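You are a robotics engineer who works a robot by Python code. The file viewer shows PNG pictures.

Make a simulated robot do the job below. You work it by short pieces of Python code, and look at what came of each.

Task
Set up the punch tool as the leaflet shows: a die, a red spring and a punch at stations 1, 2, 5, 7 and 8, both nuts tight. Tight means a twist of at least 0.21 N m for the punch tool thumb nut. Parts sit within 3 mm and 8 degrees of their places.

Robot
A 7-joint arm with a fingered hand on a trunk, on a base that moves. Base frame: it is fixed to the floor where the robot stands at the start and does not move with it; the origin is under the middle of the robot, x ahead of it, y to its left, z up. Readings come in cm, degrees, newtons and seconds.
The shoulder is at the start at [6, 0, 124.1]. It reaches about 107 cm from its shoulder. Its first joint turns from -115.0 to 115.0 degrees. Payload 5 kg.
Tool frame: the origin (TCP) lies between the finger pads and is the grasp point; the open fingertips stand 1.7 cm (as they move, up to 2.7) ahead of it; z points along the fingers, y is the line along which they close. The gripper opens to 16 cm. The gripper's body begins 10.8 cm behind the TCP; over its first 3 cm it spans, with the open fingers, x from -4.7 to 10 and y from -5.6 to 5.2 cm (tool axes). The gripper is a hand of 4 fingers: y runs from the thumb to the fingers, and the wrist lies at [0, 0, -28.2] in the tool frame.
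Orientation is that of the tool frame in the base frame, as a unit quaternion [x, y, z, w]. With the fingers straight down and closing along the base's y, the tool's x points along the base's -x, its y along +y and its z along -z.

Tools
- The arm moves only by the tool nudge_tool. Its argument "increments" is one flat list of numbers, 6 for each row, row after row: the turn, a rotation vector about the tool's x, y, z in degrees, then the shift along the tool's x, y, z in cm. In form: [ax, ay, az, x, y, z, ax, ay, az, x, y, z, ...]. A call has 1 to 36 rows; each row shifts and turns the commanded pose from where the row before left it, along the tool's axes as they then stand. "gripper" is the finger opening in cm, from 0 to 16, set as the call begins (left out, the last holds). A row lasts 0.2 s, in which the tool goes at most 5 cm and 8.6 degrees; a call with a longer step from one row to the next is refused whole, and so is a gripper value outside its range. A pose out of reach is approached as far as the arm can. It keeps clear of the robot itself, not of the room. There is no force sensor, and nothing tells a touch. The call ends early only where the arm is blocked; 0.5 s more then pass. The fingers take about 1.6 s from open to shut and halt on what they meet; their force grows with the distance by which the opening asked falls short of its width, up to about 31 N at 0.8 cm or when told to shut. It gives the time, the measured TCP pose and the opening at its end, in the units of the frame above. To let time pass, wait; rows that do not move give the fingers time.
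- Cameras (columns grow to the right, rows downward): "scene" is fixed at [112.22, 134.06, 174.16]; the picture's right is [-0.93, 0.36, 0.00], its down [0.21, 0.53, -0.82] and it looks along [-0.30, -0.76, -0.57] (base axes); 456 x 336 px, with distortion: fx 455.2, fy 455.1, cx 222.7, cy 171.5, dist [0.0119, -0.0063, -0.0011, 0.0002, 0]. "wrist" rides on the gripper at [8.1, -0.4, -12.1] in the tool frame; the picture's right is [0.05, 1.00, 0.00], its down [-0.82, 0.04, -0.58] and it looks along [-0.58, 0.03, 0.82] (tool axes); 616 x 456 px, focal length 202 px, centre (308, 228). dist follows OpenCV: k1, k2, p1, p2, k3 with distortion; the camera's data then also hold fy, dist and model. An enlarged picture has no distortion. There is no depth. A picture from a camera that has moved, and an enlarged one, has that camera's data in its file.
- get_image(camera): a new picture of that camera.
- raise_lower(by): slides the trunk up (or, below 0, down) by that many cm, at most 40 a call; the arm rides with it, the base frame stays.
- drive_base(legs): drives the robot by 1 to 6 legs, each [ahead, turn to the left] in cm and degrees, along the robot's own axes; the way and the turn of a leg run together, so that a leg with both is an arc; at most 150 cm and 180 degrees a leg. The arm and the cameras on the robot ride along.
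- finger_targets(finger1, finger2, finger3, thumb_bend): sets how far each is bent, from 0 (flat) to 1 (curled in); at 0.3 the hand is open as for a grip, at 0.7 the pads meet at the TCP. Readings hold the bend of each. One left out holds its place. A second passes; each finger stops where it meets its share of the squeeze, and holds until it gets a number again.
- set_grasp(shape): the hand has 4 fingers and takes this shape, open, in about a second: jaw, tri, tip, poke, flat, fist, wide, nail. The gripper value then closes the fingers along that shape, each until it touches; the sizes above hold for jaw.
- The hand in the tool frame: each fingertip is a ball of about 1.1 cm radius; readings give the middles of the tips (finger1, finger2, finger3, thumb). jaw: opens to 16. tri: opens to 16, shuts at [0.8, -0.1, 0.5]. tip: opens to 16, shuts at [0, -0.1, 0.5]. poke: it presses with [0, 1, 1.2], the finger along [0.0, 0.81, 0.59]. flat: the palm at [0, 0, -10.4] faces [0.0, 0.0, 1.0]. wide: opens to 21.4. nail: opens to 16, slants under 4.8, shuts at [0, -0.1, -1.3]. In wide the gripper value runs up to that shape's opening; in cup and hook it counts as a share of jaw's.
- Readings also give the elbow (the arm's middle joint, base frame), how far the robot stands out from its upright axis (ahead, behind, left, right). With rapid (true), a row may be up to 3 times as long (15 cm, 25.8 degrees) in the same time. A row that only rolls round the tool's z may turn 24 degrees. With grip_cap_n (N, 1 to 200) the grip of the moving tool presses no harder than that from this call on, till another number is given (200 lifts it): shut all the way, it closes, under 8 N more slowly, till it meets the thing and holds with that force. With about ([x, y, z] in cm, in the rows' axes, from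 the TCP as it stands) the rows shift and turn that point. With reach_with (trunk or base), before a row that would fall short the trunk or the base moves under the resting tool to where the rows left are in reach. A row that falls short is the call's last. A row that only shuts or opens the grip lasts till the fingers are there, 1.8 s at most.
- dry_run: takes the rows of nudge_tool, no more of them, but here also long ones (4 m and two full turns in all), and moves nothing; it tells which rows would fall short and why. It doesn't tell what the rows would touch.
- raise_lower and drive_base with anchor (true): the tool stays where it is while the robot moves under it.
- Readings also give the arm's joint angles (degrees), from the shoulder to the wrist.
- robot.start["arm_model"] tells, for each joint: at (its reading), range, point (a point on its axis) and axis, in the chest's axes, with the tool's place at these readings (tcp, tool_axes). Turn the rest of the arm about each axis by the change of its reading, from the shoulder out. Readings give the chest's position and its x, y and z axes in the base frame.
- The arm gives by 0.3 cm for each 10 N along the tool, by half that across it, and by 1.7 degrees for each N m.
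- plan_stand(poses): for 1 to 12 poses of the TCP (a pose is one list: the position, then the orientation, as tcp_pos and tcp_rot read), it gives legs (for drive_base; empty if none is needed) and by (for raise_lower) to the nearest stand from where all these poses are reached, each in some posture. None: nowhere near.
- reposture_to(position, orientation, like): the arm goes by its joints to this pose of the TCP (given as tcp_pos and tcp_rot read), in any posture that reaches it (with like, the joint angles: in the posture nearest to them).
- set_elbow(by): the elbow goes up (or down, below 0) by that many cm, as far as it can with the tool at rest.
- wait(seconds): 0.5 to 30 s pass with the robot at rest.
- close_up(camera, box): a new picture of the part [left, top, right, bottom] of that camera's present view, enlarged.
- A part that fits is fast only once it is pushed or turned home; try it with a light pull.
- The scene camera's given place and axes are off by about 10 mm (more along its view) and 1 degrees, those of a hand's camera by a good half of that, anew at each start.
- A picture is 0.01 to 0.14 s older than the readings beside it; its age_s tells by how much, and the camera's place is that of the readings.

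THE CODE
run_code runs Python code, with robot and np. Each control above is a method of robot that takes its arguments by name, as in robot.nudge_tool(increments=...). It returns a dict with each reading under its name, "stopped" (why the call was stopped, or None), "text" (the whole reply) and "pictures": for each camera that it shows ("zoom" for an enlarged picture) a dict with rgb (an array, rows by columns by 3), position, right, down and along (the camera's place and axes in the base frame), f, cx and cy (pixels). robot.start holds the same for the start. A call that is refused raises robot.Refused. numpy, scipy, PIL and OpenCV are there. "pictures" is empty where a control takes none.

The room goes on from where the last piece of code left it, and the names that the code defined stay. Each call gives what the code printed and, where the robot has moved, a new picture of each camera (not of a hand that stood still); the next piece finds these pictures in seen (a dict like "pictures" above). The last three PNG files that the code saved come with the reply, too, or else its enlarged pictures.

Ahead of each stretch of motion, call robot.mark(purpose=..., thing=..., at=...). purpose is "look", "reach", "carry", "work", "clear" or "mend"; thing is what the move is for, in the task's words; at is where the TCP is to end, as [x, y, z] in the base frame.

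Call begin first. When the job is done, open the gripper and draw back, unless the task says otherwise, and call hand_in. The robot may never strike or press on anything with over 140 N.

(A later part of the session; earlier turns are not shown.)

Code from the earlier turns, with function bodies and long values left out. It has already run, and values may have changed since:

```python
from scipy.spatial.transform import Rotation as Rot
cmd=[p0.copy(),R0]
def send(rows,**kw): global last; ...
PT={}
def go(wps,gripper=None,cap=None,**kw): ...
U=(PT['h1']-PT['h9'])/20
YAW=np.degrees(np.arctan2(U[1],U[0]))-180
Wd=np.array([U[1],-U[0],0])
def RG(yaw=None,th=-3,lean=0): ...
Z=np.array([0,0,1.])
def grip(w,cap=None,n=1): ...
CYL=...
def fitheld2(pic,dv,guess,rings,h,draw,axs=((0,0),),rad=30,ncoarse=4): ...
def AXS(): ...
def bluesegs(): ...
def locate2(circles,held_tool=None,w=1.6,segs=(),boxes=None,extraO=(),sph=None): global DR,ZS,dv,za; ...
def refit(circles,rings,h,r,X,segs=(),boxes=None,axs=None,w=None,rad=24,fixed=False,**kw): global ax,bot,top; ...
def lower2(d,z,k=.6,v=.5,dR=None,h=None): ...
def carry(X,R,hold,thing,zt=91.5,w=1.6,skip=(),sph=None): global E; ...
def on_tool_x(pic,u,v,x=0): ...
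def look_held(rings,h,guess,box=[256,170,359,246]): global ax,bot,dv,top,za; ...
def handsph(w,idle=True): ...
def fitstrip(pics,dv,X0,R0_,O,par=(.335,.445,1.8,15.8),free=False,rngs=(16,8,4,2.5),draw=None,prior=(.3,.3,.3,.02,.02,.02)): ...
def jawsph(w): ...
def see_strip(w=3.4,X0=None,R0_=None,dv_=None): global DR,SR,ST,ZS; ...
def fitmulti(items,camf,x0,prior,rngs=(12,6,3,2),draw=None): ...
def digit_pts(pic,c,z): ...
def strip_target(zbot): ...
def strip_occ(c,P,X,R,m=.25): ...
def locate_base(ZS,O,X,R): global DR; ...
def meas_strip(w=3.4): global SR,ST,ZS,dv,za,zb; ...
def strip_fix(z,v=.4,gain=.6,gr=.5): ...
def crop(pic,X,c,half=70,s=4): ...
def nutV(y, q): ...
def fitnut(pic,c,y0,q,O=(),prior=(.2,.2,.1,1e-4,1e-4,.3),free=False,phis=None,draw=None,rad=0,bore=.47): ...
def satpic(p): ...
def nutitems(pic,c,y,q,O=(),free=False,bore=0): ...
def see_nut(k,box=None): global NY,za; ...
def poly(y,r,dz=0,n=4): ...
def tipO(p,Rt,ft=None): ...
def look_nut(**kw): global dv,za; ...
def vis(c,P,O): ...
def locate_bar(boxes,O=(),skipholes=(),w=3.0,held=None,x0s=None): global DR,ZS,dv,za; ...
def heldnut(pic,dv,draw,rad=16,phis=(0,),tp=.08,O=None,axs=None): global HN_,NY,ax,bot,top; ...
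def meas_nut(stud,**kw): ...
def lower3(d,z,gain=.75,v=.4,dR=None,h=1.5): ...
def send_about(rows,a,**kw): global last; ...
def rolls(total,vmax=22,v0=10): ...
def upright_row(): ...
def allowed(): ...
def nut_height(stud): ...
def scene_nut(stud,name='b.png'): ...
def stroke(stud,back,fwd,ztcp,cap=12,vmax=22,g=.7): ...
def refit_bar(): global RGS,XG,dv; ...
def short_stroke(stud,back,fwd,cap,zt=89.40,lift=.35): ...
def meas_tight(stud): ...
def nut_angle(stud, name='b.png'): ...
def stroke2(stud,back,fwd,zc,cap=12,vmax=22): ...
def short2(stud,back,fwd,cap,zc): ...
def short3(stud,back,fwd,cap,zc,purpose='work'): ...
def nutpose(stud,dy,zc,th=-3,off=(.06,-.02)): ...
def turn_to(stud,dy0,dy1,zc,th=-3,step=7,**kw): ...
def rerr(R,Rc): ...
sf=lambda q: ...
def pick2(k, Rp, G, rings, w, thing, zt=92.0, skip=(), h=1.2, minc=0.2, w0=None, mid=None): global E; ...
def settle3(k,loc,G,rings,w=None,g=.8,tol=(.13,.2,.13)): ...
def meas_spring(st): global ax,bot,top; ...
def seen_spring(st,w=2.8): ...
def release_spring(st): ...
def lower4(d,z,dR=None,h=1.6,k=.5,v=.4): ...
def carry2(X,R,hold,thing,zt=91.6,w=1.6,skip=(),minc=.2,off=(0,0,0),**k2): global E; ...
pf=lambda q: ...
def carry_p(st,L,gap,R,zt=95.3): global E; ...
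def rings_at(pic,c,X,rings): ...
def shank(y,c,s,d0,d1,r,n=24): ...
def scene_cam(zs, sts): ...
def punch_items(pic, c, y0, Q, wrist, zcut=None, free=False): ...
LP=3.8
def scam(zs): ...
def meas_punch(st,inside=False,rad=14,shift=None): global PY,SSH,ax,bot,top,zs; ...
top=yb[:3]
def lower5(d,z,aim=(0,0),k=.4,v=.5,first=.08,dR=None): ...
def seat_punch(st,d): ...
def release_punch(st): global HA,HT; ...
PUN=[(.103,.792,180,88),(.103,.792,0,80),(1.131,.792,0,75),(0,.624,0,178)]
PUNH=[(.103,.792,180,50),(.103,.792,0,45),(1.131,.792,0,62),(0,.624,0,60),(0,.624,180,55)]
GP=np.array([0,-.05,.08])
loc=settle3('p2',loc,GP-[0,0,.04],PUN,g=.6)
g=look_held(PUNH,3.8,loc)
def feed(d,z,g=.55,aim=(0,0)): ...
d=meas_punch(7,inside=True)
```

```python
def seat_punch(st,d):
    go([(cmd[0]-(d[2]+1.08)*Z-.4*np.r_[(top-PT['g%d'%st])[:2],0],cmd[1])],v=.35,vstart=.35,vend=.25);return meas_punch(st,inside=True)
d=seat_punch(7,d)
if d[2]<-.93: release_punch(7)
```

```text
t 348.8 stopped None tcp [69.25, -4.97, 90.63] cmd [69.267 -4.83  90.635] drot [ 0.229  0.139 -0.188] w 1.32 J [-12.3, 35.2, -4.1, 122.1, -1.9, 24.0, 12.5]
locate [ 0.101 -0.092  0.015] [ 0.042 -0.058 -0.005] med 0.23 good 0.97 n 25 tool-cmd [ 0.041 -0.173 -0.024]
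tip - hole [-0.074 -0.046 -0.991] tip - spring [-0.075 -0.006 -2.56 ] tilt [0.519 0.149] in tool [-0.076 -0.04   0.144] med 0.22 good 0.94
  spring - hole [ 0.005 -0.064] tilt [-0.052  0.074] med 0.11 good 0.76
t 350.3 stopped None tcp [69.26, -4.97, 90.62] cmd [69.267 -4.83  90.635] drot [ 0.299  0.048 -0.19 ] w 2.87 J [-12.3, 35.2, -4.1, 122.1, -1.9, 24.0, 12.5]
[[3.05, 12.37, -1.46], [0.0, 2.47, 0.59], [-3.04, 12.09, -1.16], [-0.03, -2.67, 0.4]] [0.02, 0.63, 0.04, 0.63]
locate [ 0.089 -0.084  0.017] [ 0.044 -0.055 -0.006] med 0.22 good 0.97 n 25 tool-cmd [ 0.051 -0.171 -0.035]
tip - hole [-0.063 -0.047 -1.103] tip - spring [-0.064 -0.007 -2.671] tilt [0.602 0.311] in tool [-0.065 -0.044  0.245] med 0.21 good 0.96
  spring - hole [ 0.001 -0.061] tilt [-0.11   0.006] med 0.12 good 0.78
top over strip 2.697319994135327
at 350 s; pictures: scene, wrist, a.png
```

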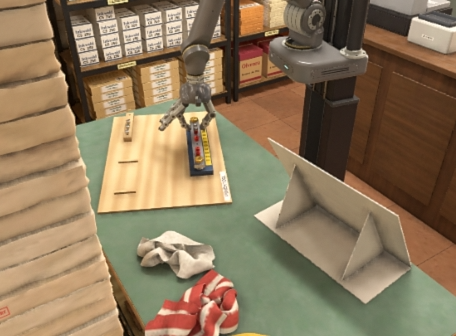

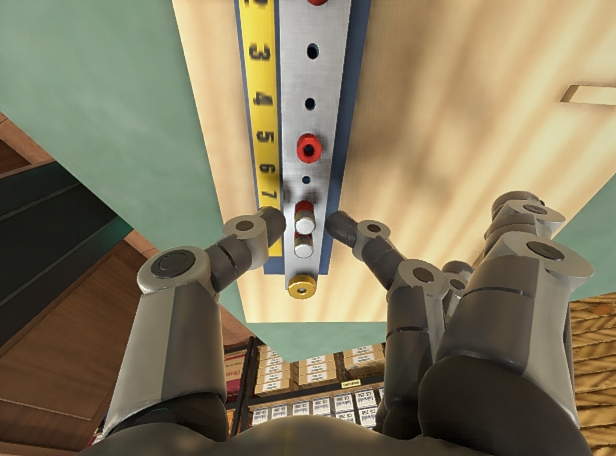

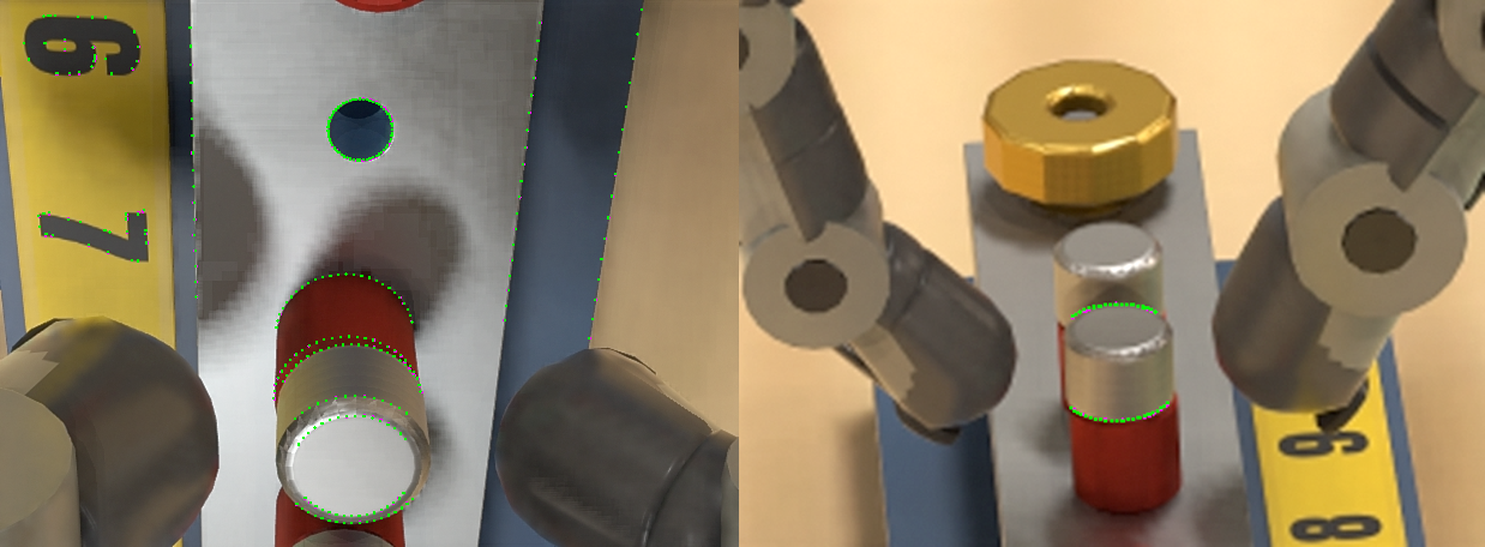

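```python
EM=np.array([.18,-.1,-.15])
loc=pick2('p3',RG(YAW,-2),GP,PUN,2.9,'punch',zt=93.9,h=1.3)
loc=settle3('p3',loc,GP-[0,0,.04],PUN,g=.6)
```

```text
path clearance (0.53, 'on7', 0) every row is in reach
t 353.0 stopped None tcp [90.35, -26.47, 88.23] cmd [ 90.27  -26.208  88.302] drot [ 0.029 -0.064 -0.192] w 2.88 J [10.4, 60.1, -3.4, 72.4, -10.0, 53.3, -15.5]
["joints allow a turn about the tool's z of: [230.0, -180.0]"]
p3 seen-known [ 0.187 -0.042  0.087] in tool [ 0.293 -0.161  1.354] med 0.23 good 0.94 tool-cmd [ 0.179 -0.208 -0.086]
t 353.7 stopped None tcp [90.39, -26.2, 86.73] cmd [ 90.295 -26.033  86.986] drot [ 0.029 -0.064 -0.192] w 2.88 J [10.2, 61.5, -3.3, 71.9, -9.7, 52.3, -14.9]
p3 seen-known [ 0.065 -0.01   0.007] in tool [-0.004 -0.004  0.098] med 0.31 good 0.92 tool-cmd [ 0.118 -0.194 -0.111]
at 354 s; pictures: scene, wrist, a.png
```

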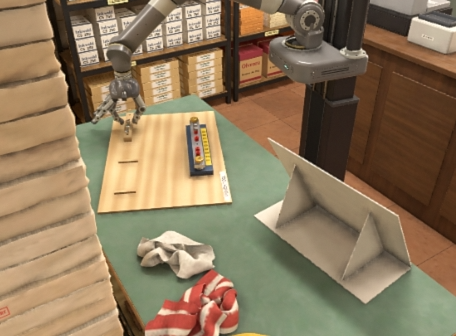

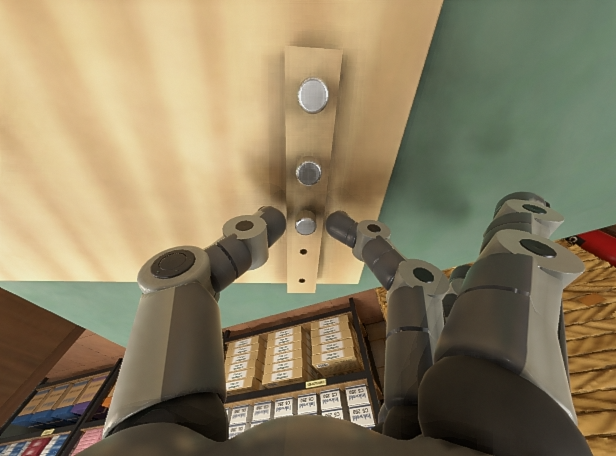

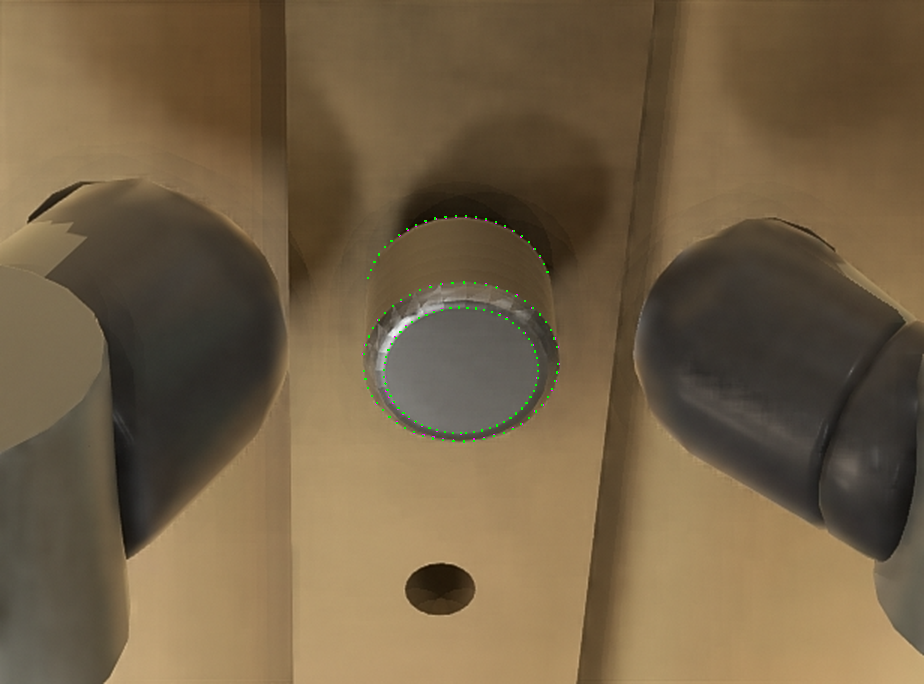

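```python
grip(0,8);g=look_held(PUNH,3.8,loc);assert abs(g[0])<.25 and g[2]<.4
HA=Rot.from_euler('x',2,degrees=True).apply([0,0,-1]);CYL.pop('p3');EM=np.array([.14,-.17,-.12])
carry_p(5,LP,.55,RG(YAW,-2.7));d=meas_punch(5,rad=20,shift=[5])
```

```text
t 355.2 stopped None tcp [90.38, -26.21, 86.76] cmd [ 90.295 -26.033  86.986] drot [ 0.029 -0.064 -0.192] w 1.39 J [10.2, 61.4, -3.3, 71.9, -9.7, 52.2, -14.9]
[[3.0, 11.39, -0.47], [0.0, 1.45, 0.58], [-2.99, 11.32, -0.56], [0.09, -1.85, 0.28]] [0.11, 0.68, 0.12, 0.66]
held top [ 90.294 -26.203  86.822] tilt u,w deg [ 0.512 -0.453] med 0.24 good 0.94
in tool [-0.005 -0.108  0.078]
path clearance (0.46, 'on5', 13) every row is in reach
t 358.4 stopped None tcp [70.7, -0.44, 93.52] cmd [70.536 -0.032 93.776] drot [ 0.408 -0.021 -0.191] w 1.39 J [-18.2, 33.0, -4.7, 118.7, -4.6, 30.6, 17.1]
["joints allow a turn about the tool's z of: [230.0, -230.0]"]
locate [0.12  0.038 0.144] [-0.128  0.079  0.033] med 0.21 good 0.98 n 25 tool-cmd [ 0.155 -0.33  -0.147]
scene shift [-0.039 -0.034] 0.26294400551645325 0.96875
tip - hole [-0.108  0.052  2.21 ] tip - spring [-0.132  0.042  0.644] tilt [ 1.272 -0.682] in tool [ 0.099 -0.115 -0.041] med 0.37 good 0.82
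  spring - hole [0.033 0.01 ] tilt [0.022 0.048] med 0.10 good 0.96
at 358 s; pictures: scene, wrist, a.png
```

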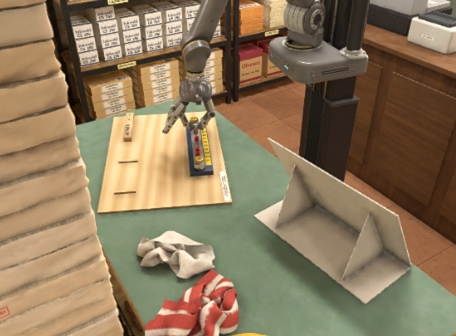

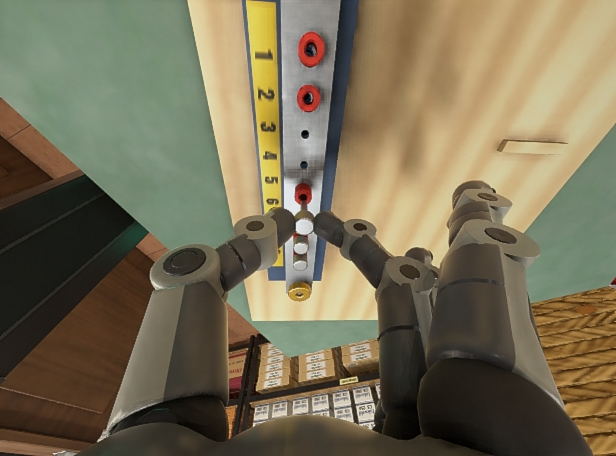

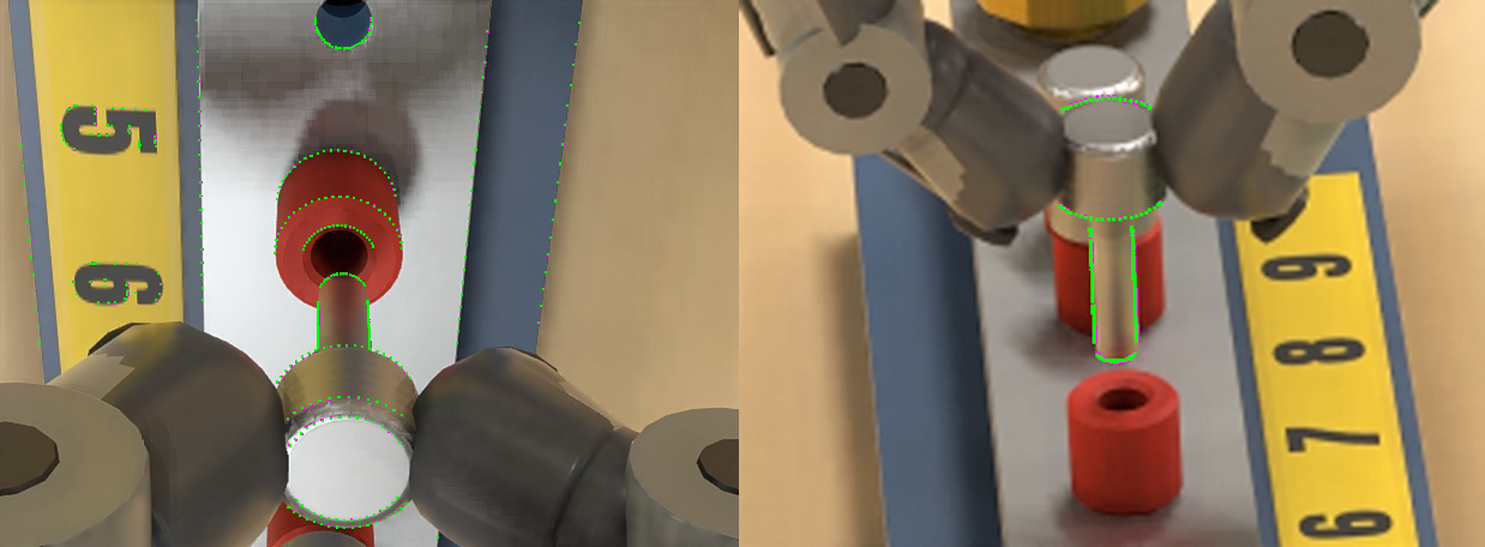

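```python
lower5(d,1.68,aim=(.01,0),k=.45,v=.3);d=meas_punch(5)
```

```text
t 359.3 stopped None tcp [70.73, 0.06, 93.02] cmd [70.523  0.024 93.233] drot [-0.004 -0.049 -0.192] w 1.39 J [-18.8, 33.5, -4.9, 119.0, -4.3, 29.2, 18.2]
locate [ 0.097 -0.095  0.012] [ 0.034 -0.07  -0.086] med 0.22 good 0.97 n 25 tool-cmd [ 0.139 -0.139 -0.207]
tip - hole [ 0.093 -0.007  1.541] tip - spring [ 0.069 -0.016 -0.025] tilt [ 0.89  -0.988] in tool [ 0.043 -0.106  0.025] med 0.28 good 0.91
  spring - hole [0.03 0.01] tilt [-0.045  0.016] med 0.13 good 0.96
at 359 s; pictures: scene, wrist, a.png
```

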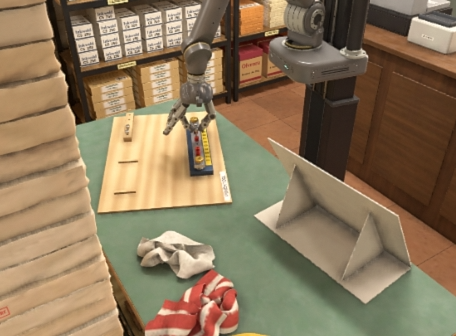

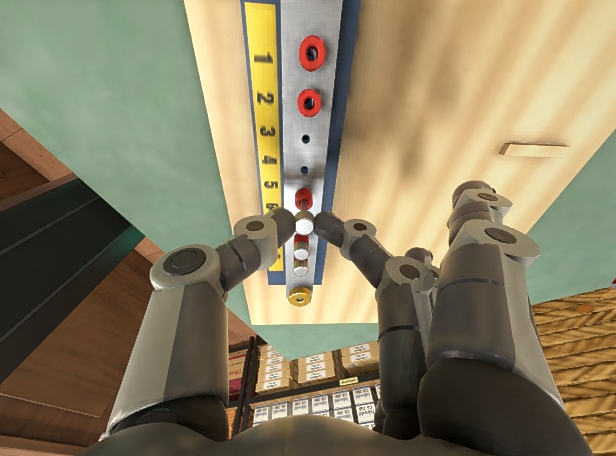

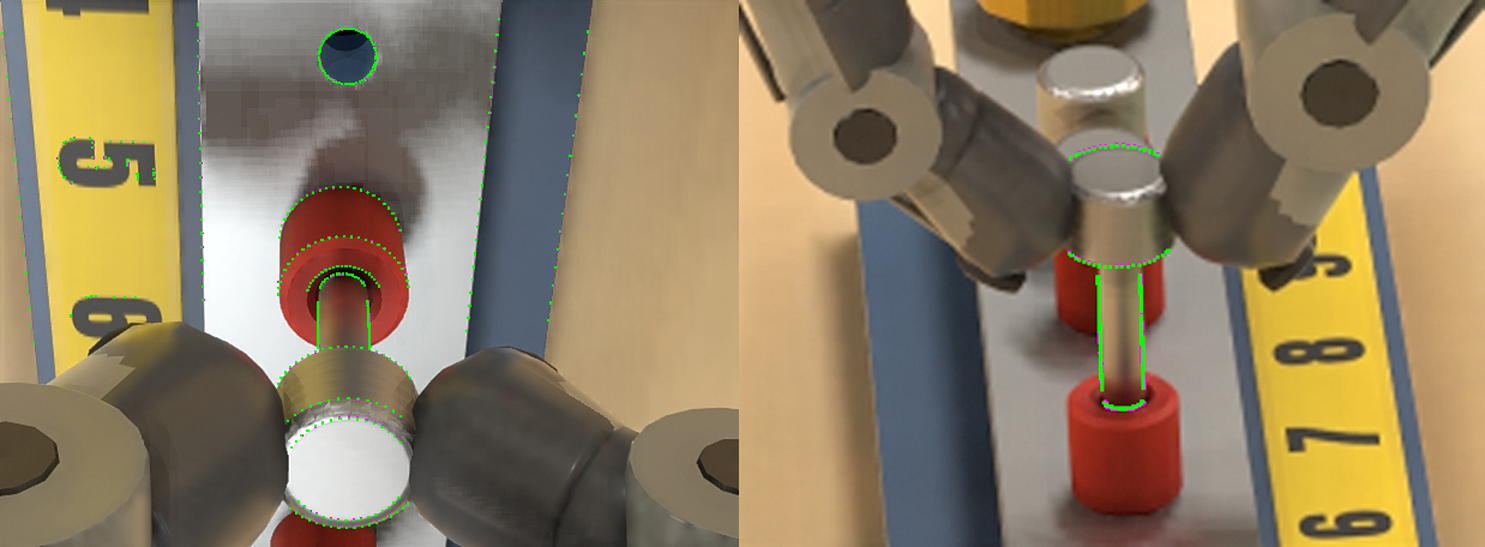

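```python
feed(d,.3,g=.5);d=meas_punch(5,inside=True)
```

```text
t 360.7 stopped None tcp [70.64, -0.01, 91.8] cmd [70.515 -0.022 91.992] drot [-0.004 -0.049 -0.192] w 1.39 J [-18.6, 35.1, -4.7, 118.8, -3.7, 27.5, 18.5]
locate [ 0.143 -0.132  0.011] [-0.034 -0.038 -0.098] med 0.24 good 0.96 n 24 tool-cmd [ 0.131 -0.127 -0.212]
tip - hole [ 0.081 -0.008  0.294] tip - spring [ 0.058 -0.018 -1.272] tilt [ 0.517 -1.05 ] in tool [ 0.044 -0.104  0.026] med 0.26 good 0.93
  spring - hole [0.03  0.011] tilt [-0.086 -0.004] med 0.10 good 0.78
at 361 s; pictures: scene, wrist, a.png
```

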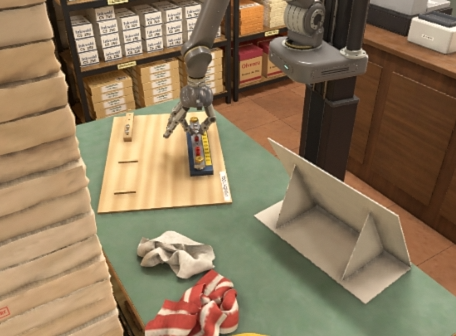

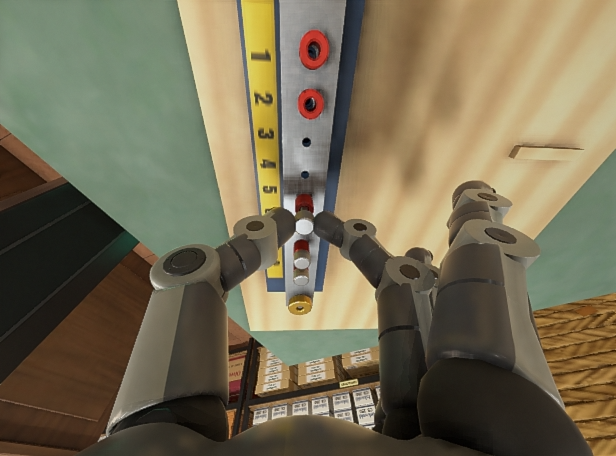

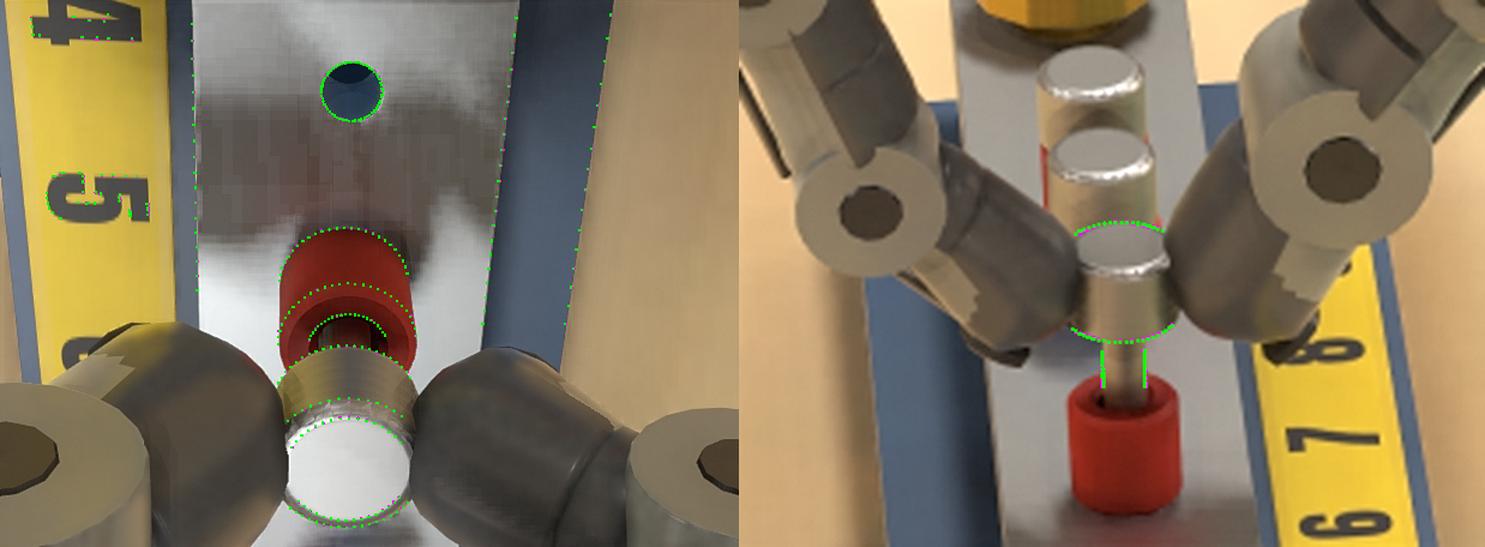

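```python
feed(d,-.4,g=.55);d=meas_punch(5,inside=True)
if d[2]<-.25:
    d=seat_punch(5,d)
    if d[2]<-.93: release_punch(5)
```

```text
t 362.0 stopped None tcp [70.65, 0.05, 91.14] cmd [70.508 -0.066 91.298] drot [-0.004 -0.049 -0.192] w 1.37 J [-18.4, 36.0, -4.6, 118.7, -3.4, 26.5, 18.6]
locate [ 0.149 -0.003  0.134] [-0.014 -0.053  0.035] med 0.26 good 0.96 n 24 tool-cmd [ 0.148 -0.153 -0.157]
tip - hole [ 0.046 -0.055 -0.302] tip - spring [ 0.023 -0.064 -1.869] tilt [0.374 1.069] in tool [ 0.065 -0.035 -0.015] med 0.32 good 0.97
  spring - hole [0.01  0.027] tilt [0.028 0.079] med 0.12 good 0.69
t 362.9 stopped None tcp [70.74, -0.04, 90.41] cmd [70.494 -0.092 90.52 ] drot [-0.004 -0.049 -0.192] w 1.37 J [-18.5, 37.0, -4.5, 118.7, -3.1, 25.5, 18.9]
locate [ 0.119 -0.037  0.078] [ 0.058 -0.056  0.023] med 0.26 good 0.95 n 24 tool-cmd [ 0.127 -0.071 -0.062]
tip - hole [ 0.003 -0.059 -1.015] tip - spring [-0.021 -0.068 -2.582] tilt [1.429 0.458] in tool [ 0.046 -0.033  0.017] med 0.22 good 0.94
  spring - hole [-0.027 -0.011] tilt [-1.692 -0.774] med 0.40 good 0.93
t 364.4 stopped None tcp [70.71, -0.03, 90.39] cmd [70.494 -0.092 90.52 ] drot [-0.004 -0.049 -0.192] w 2.88 J [-18.4, 37.0, -4.4, 118.7, -3.1, 25.5, 18.9]
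[[3.01, 11.92, -0.95], [-0.08, 2.49, 0.61], [-3.11, 12.19, -1.25], [0.02, -2.74, 0.49]] [0.06, 0.63, 0.03, 0.63]
locate [ 0.112 -0.023  0.077] [ 0.073 -0.045 -0.071] med 0.26 good 0.96 n 24 tool-cmd [ 0.106 -0.057 -0.166]
tip - hole [ 0.031 -0.052 -1.038] tip - spring [ 0.008 -0.062 -2.605] tilt [1.043 0.275] in tool [ 0.041 -0.011 -0.064] med 0.26 good 0.96
  spring - hole [-0.015 -0.017] tilt [-1.064 -1.114] med 0.30 good 0.96
top over strip 2.7610524095944413
at 364 s; pictures: scene, wrist, a.png
```

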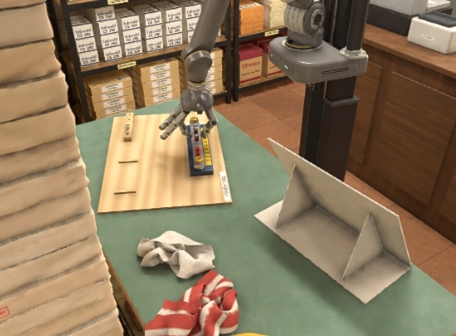

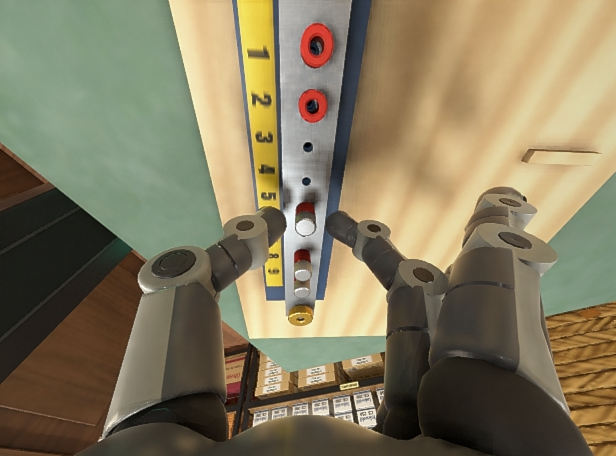

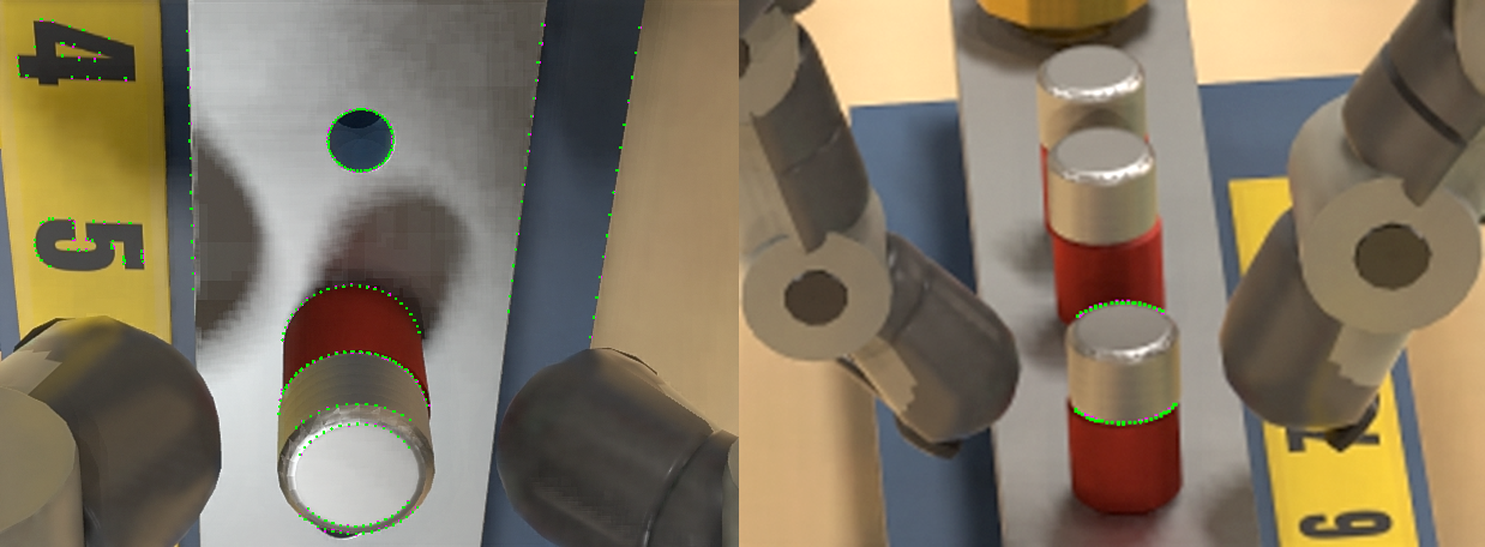

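```python
EM=np.array([.16,-.15,-.12])
loc=pick2('p4',RG(YAW,-2),GP,PUN,2.9,'punch',zt=93.9,h=1.3)
loc=settle3('p4',loc,GP-[0,0,.03],PUN,g=.6)
```

```text
path clearance (0.55, 'on5', 0) every row is in reach
t 367.3 stopped None tcp [91.22, -22.19, 88.21] cmd [ 91.324 -22.294  88.272] drot [ 0.051  0.093 -0.028] w 2.9 J [6.9, 60.0, -3.1, 72.6, -10.4, 53.0, -11.4]
["joints allow a turn about the tool's z of: [230.0, -180.0]"]
p4 seen-known [ 0.055 -0.061  0.112] in tool [-0.     0.147  1.454] med 0.28 good 0.91 tool-cmd [-0.119 -0.019  0.058]
t 368.1 stopped None tcp [91.6, -22.34, 86.92] cmd [ 91.486 -22.337  86.873] drot [-0.11   0.115 -0.028] w 2.9 J [7.0, 61.8, -3.1, 71.3, -10.2, 52.3, -11.2]
p4 seen-known [ 0.139 -0.025  0.075] in tool [-0.002 -0.056  0.053] med 0.32 good 0.88 tool-cmd [0.018 0.034 0.027]
at 368 s; pictures: scene, wrist, a.png
```

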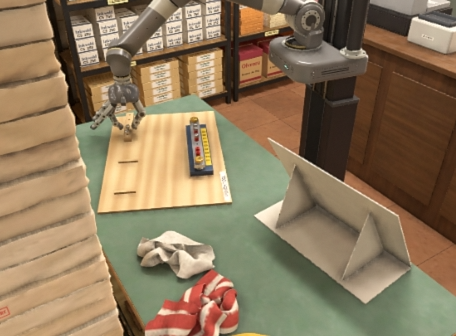

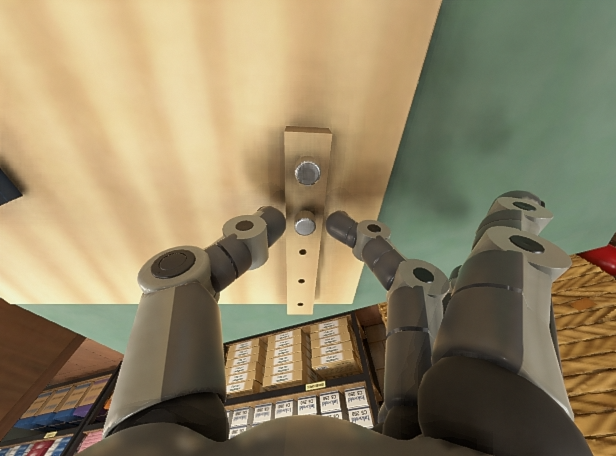

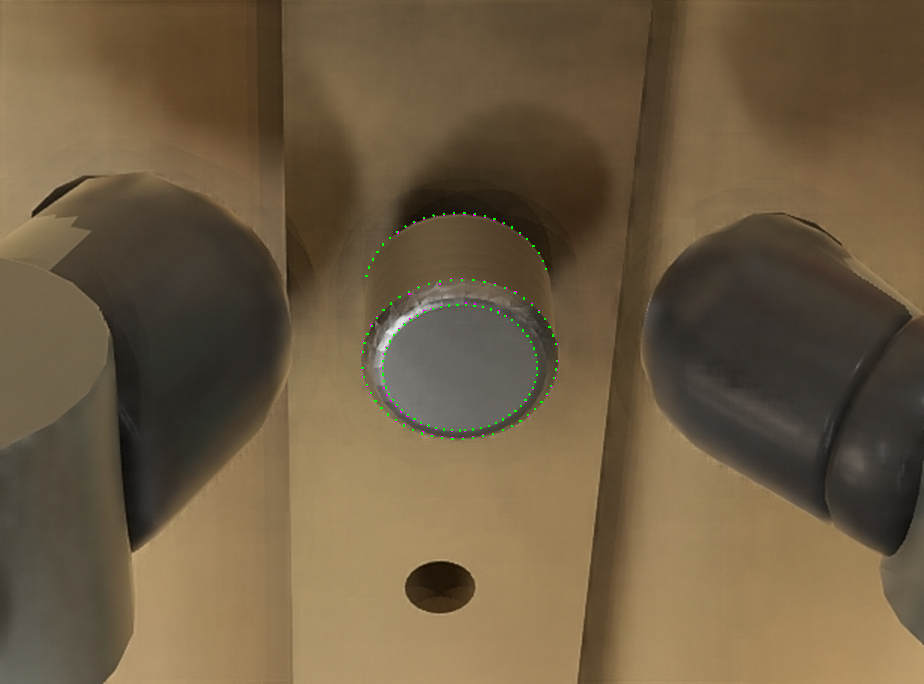

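```python
grip(0,8);g=look_held(PUNH,3.8,loc);assert abs(g[0])<.25 and g[2]<.4
HA=Rot.from_euler('x',2,degrees=True).apply([0,0,-1]);CYL.pop('p4');EM=np.array([.1,-.2,-.17])
carry_p(2,LP,.55,RG(YAW,-2.3));d=meas_punch(2,rad=20,shift=[2,1])
```

```text
t 369.6 stopped None tcp [91.59, -22.33, 86.92] cmd [ 91.486 -22.337  86.873] drot [-0.131 -0.043 -0.192] w 1.27 J [7.0, 61.7, -3.1, 71.4, -10.2, 52.3, -11.2]
[[2.96, 11.18, -0.44], [0.05, 1.66, 0.6], [-3.03, 11.33, -0.61], [-0.03, -1.79, 0.35]] [0.12, 0.68, 0.12, 0.67]
held top [ 91.47  -22.3    86.876] tilt u,w deg [0.573 1.017] med 0.26 good 0.87
in tool [ 0.    -0.018  0.024]
path clearance (0.48, 'on2', 13) every row is in reach
t 372.9 stopped None tcp [72.54, 7.21, 93.53] cmd [72.518  7.211 93.787] drot [ 0.26   0.024 -0.03 ] w 1.27 J [-25.6, 36.7, -4.5, 111.1, -6.2, 35.5, 24.0]
["joints allow a turn about the tool's z of: [230.0, -240.0]"]
locate [ 0.115 -0.148  0.034] [-0.001  0.081 -0.108] med 0.19 good 0.98 n 20 tool-cmd [ 0.091 -0.111 -0.293]
scene shift [-0.026 -0.022] 0.21283341123521252 0.953125
tip - hole [ 0.058 -0.057  2.054] tip - spring [ 0.061 -0.123  0.468] tilt [0.875 1.229] in tool [ 0.035 -0.007 -0.015] med 0.22 good 0.93
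  spring - hole [-0.008  0.058] tilt [ 0.043 -0.077] med 0.10 good 0.96
at 373 s; pictures: scene, wrist, a.png
```

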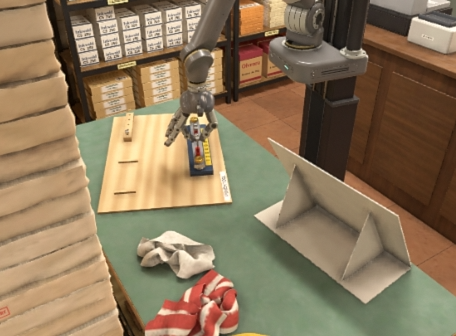

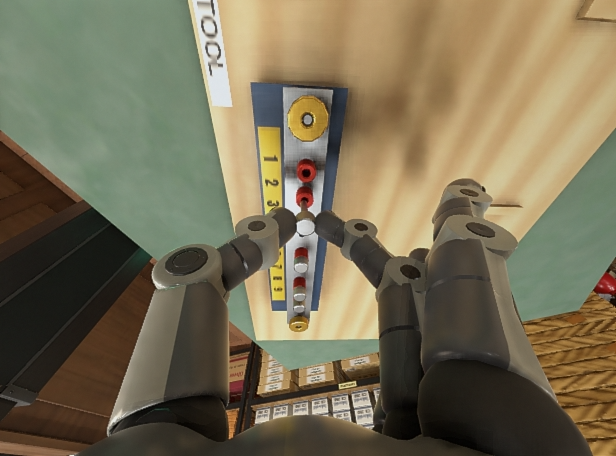

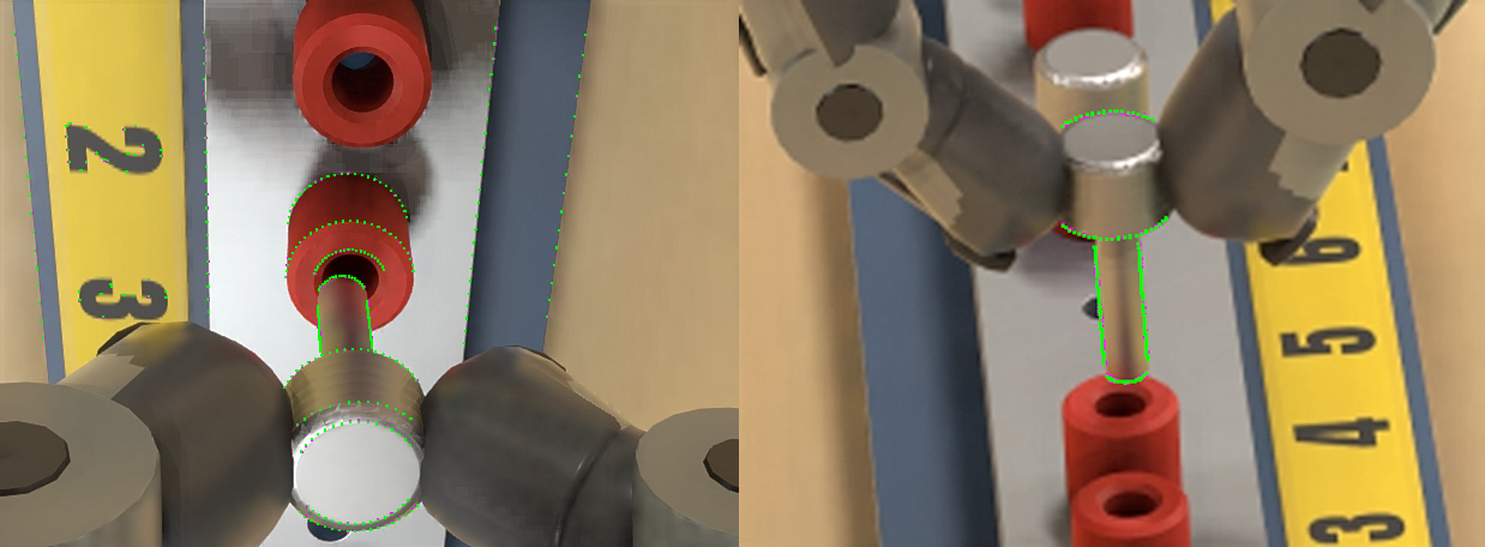

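```python
feed(d,.3,g=.7,aim=(0,.03));d=meas_punch(2,inside=True)
```

```text
t 374.7 stopped None tcp [72.6, 7.28, 91.97] cmd [72.566  7.156 92.033] drot [ 0.19   0.118 -0.188] w 1.27 J [-25.4, 38.6, -4.3, 111.0, -5.5, 33.5, 24.4]
locate [ 0.069 -0.082  0.107] [-0.02  -0.103 -0.123] med 0.21 good 0.99 n 21 tool-cmd [ 0.026 -0.028 -0.123]
tip - hole [ 0.111 -0.082  0.487] tip - spring [ 0.113 -0.148 -1.099] tilt [0.595 1.24 ] in tool [ 0.047 -0.006 -0.033] med 0.29 good 0.94
  spring - hole [ 0.081 -0.028] tilt [ 0.029 -0.015] med 0.11 good 0.84
at 375 s; pictures: scene, wrist, a.png
```

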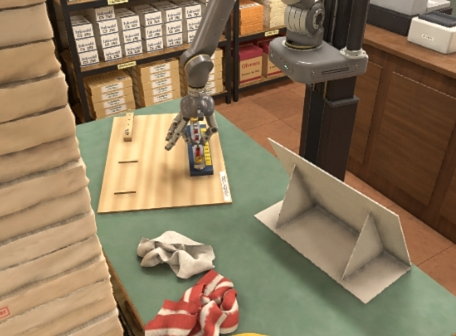

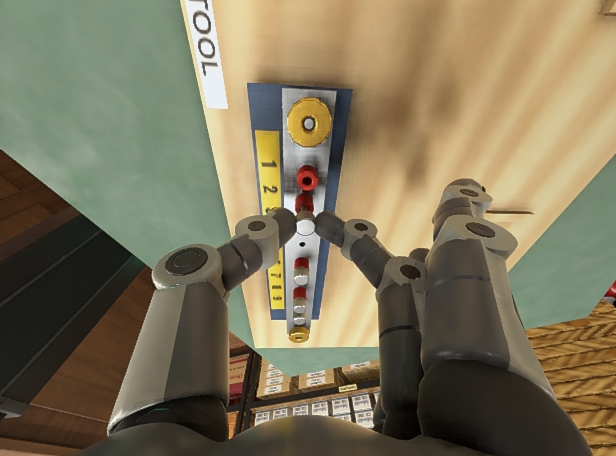

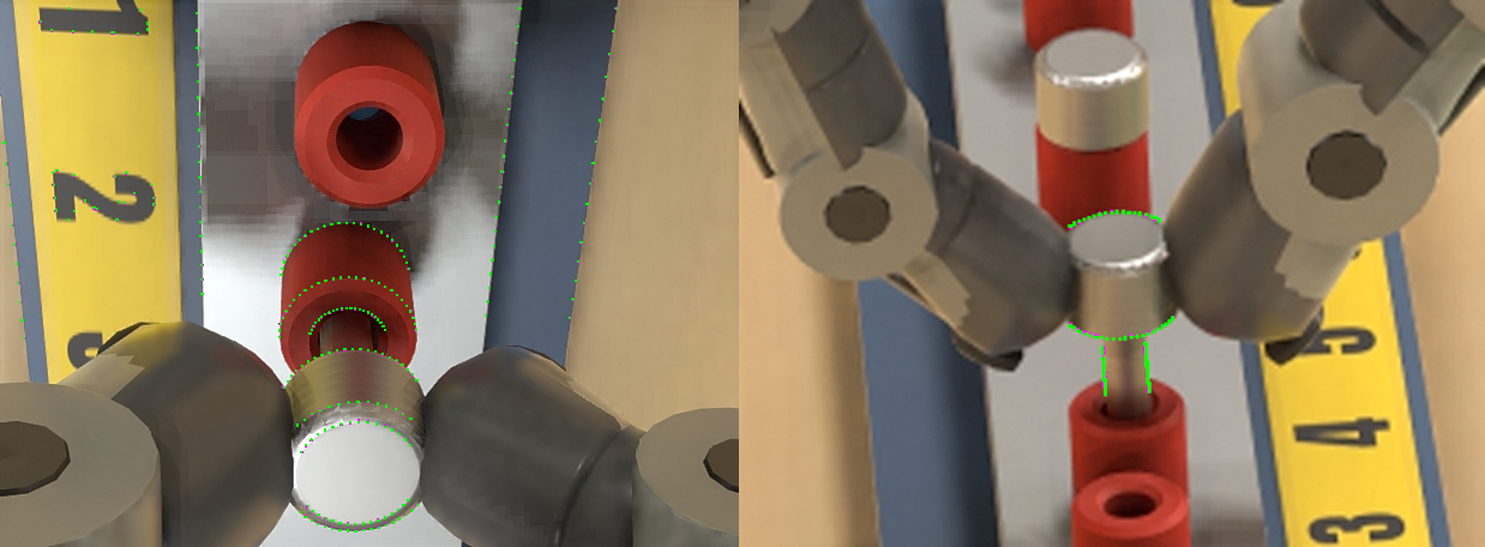

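```python
feed(d,.15,g=.7);d=meas_punch(2,inside=True)
if np.hypot(*d[:2])<.09: feed(d,-.4,g=.4);d=meas_punch(2,inside=True)
```

```text
t 375.5 stopped None tcp [72.63, 7.01, 91.51] cmd [72.602  7.066 91.696] drot [ 0.099  0.045 -0.029] w 1.27 J [-25.0, 39.0, -4.2, 111.0, -5.3, 32.9, 24.3]
locate [-0.066 -0.055  0.023] [-0.07  -0.053 -0.059] med 0.19 good 0.99 n 20 tool-cmd [ 0.015 -0.213 -0.21 ]
tip - hole [-0.142  0.008  0.067] tip - spring [-0.139 -0.058 -1.519] tilt [0.534 1.323] in tool [ 0.05  -0.006 -0.037] med 0.29 good 0.97
  spring - hole [-0.099  0.004] tilt [ 0.169 -0.02 ] med 0.18 good 0.67
at 376 s; pictures: scene, wrist, a.png
```

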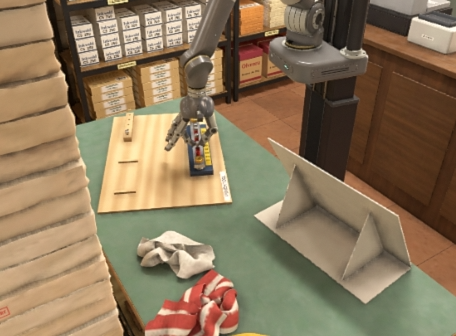

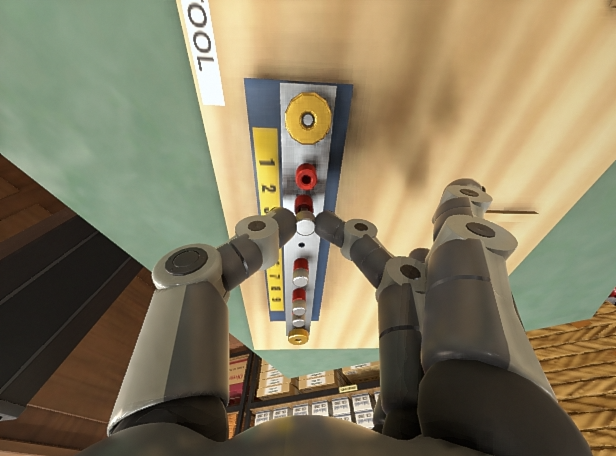

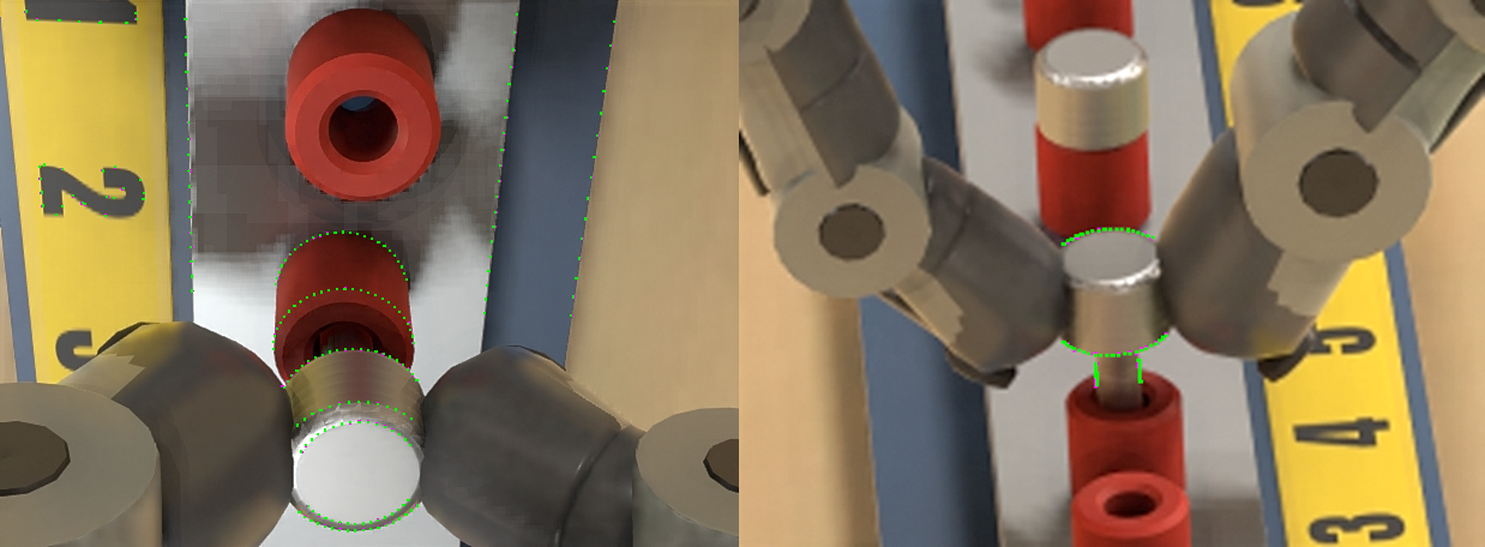

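```python
Ri=cmd[1].inv();send([[0,0,0,*Ri.apply(.05*U)],[0,0,0,*Ri.apply(-.2*Z)],[0,0,0,*Ri.apply(-.22*Z)]]);d=meas_punch(2,inside=True)
```

```text
t 376.4 stopped None tcp [72.79, 7.23, 91.23] cmd [72.615  7.114 91.276] drot [ 0.169 -0.043 -0.192] w 1.27 J [-25.2, 39.5, -4.2, 110.7, -5.2, 32.7, 24.4]
locate [ 0.033 -0.169  0.025] [-0.031 -0.069 -0.142] med 0.21 good 0.99 n 20 tool-cmd [ 0.065 -0.134 -0.067]
tip - hole [ 0.017  0.005 -0.19 ] tip - spring [ 0.019 -0.061 -1.776] tilt [0.427 1.777] in tool [ 0.062 -0.005 -0.055] med 0.38 good 0.94
  spring - hole [-0.019  0.051] tilt [ 0.043 -0.063] med 0.14 good 0.70
at 376 s; pictures: scene, wrist, a.png
```

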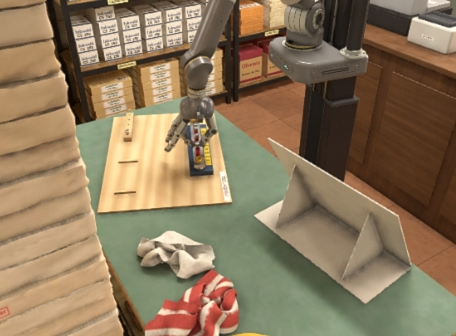

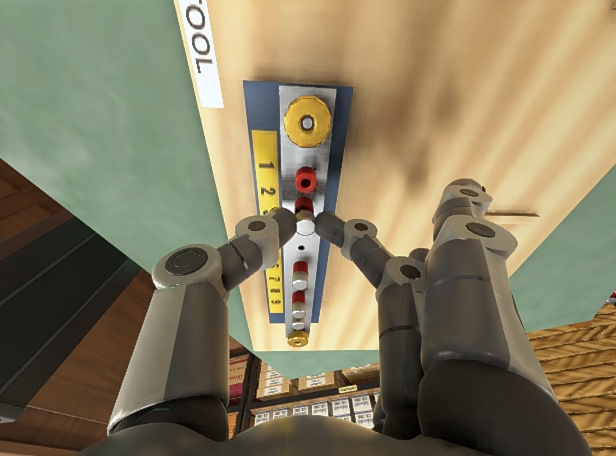

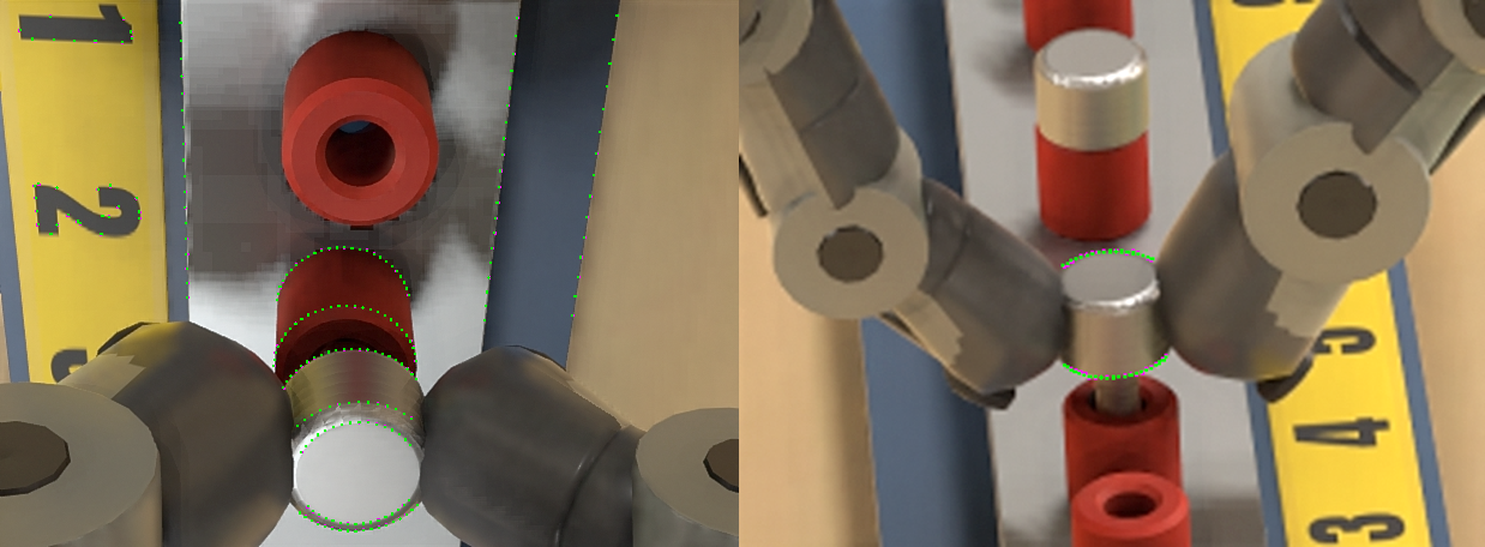

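```python
d=seat_punch(2,d)
if d[2]<-.93: release_punch(2)
```

```text
t 377.2 stopped None tcp [72.55, 7.14, 90.39] cmd [72.562  7.11  90.386] drot [ 0.169 -0.046 -0.031] w 1.27 J [-25.0, 40.6, -4.1, 110.5, -4.9, 31.6, 24.7]
locate [-0.112 -0.379  0.109] [-0.031  0.098 -0.16 ] med 0.24 good 0.95 n 19 tool-cmd [ 0.102 -0.125 -0.042]
tip - hole [ 0.003 -0.001 -1.035] tip - spring [ 0.006 -0.067 -2.621] tilt [0.666 1.594] in tool [ 0.063 -0.007 -0.076] med 0.37 good 0.96
  spring - hole [-0.04   0.069] tilt [-1.058  0.692] med 0.33 good 0.65
t 378.7 stopped None tcp [72.83, 7.05, 90.24] cmd [72.562  7.11  90.386] drot [ 0.259  0.027 -0.19 ] w 2.94 J [-25.0, 40.6, -4.1, 110.6, -4.9, 31.5, 24.7]
[[2.96, 11.94, -0.87], [-0.02, 2.52, 0.55], [-2.96, 12.47, -1.5], [0.02, -2.67, 0.4]] [0.06, 0.63, 0.01, 0.62]
locate [-0.095 -0.429  0.165] [-0.01  -0.098  0.041] med 0.25 good 0.96 n 20 tool-cmd [ 0.122 -0.141 -0.149]
tip - hole [-0.004 -0.    -1.046] tip - spring [-0.002 -0.066 -2.632] tilt [0.483 1.405] in tool [ 0.054 -0.037 -0.173] med 0.29 good 0.93
  spring - hole [-0.059  0.073] tilt [-1.298  0.795] med 0.32 good 0.85
top over strip 2.752360183170424
at 379 s; pictures: scene, wrist, a.png
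```

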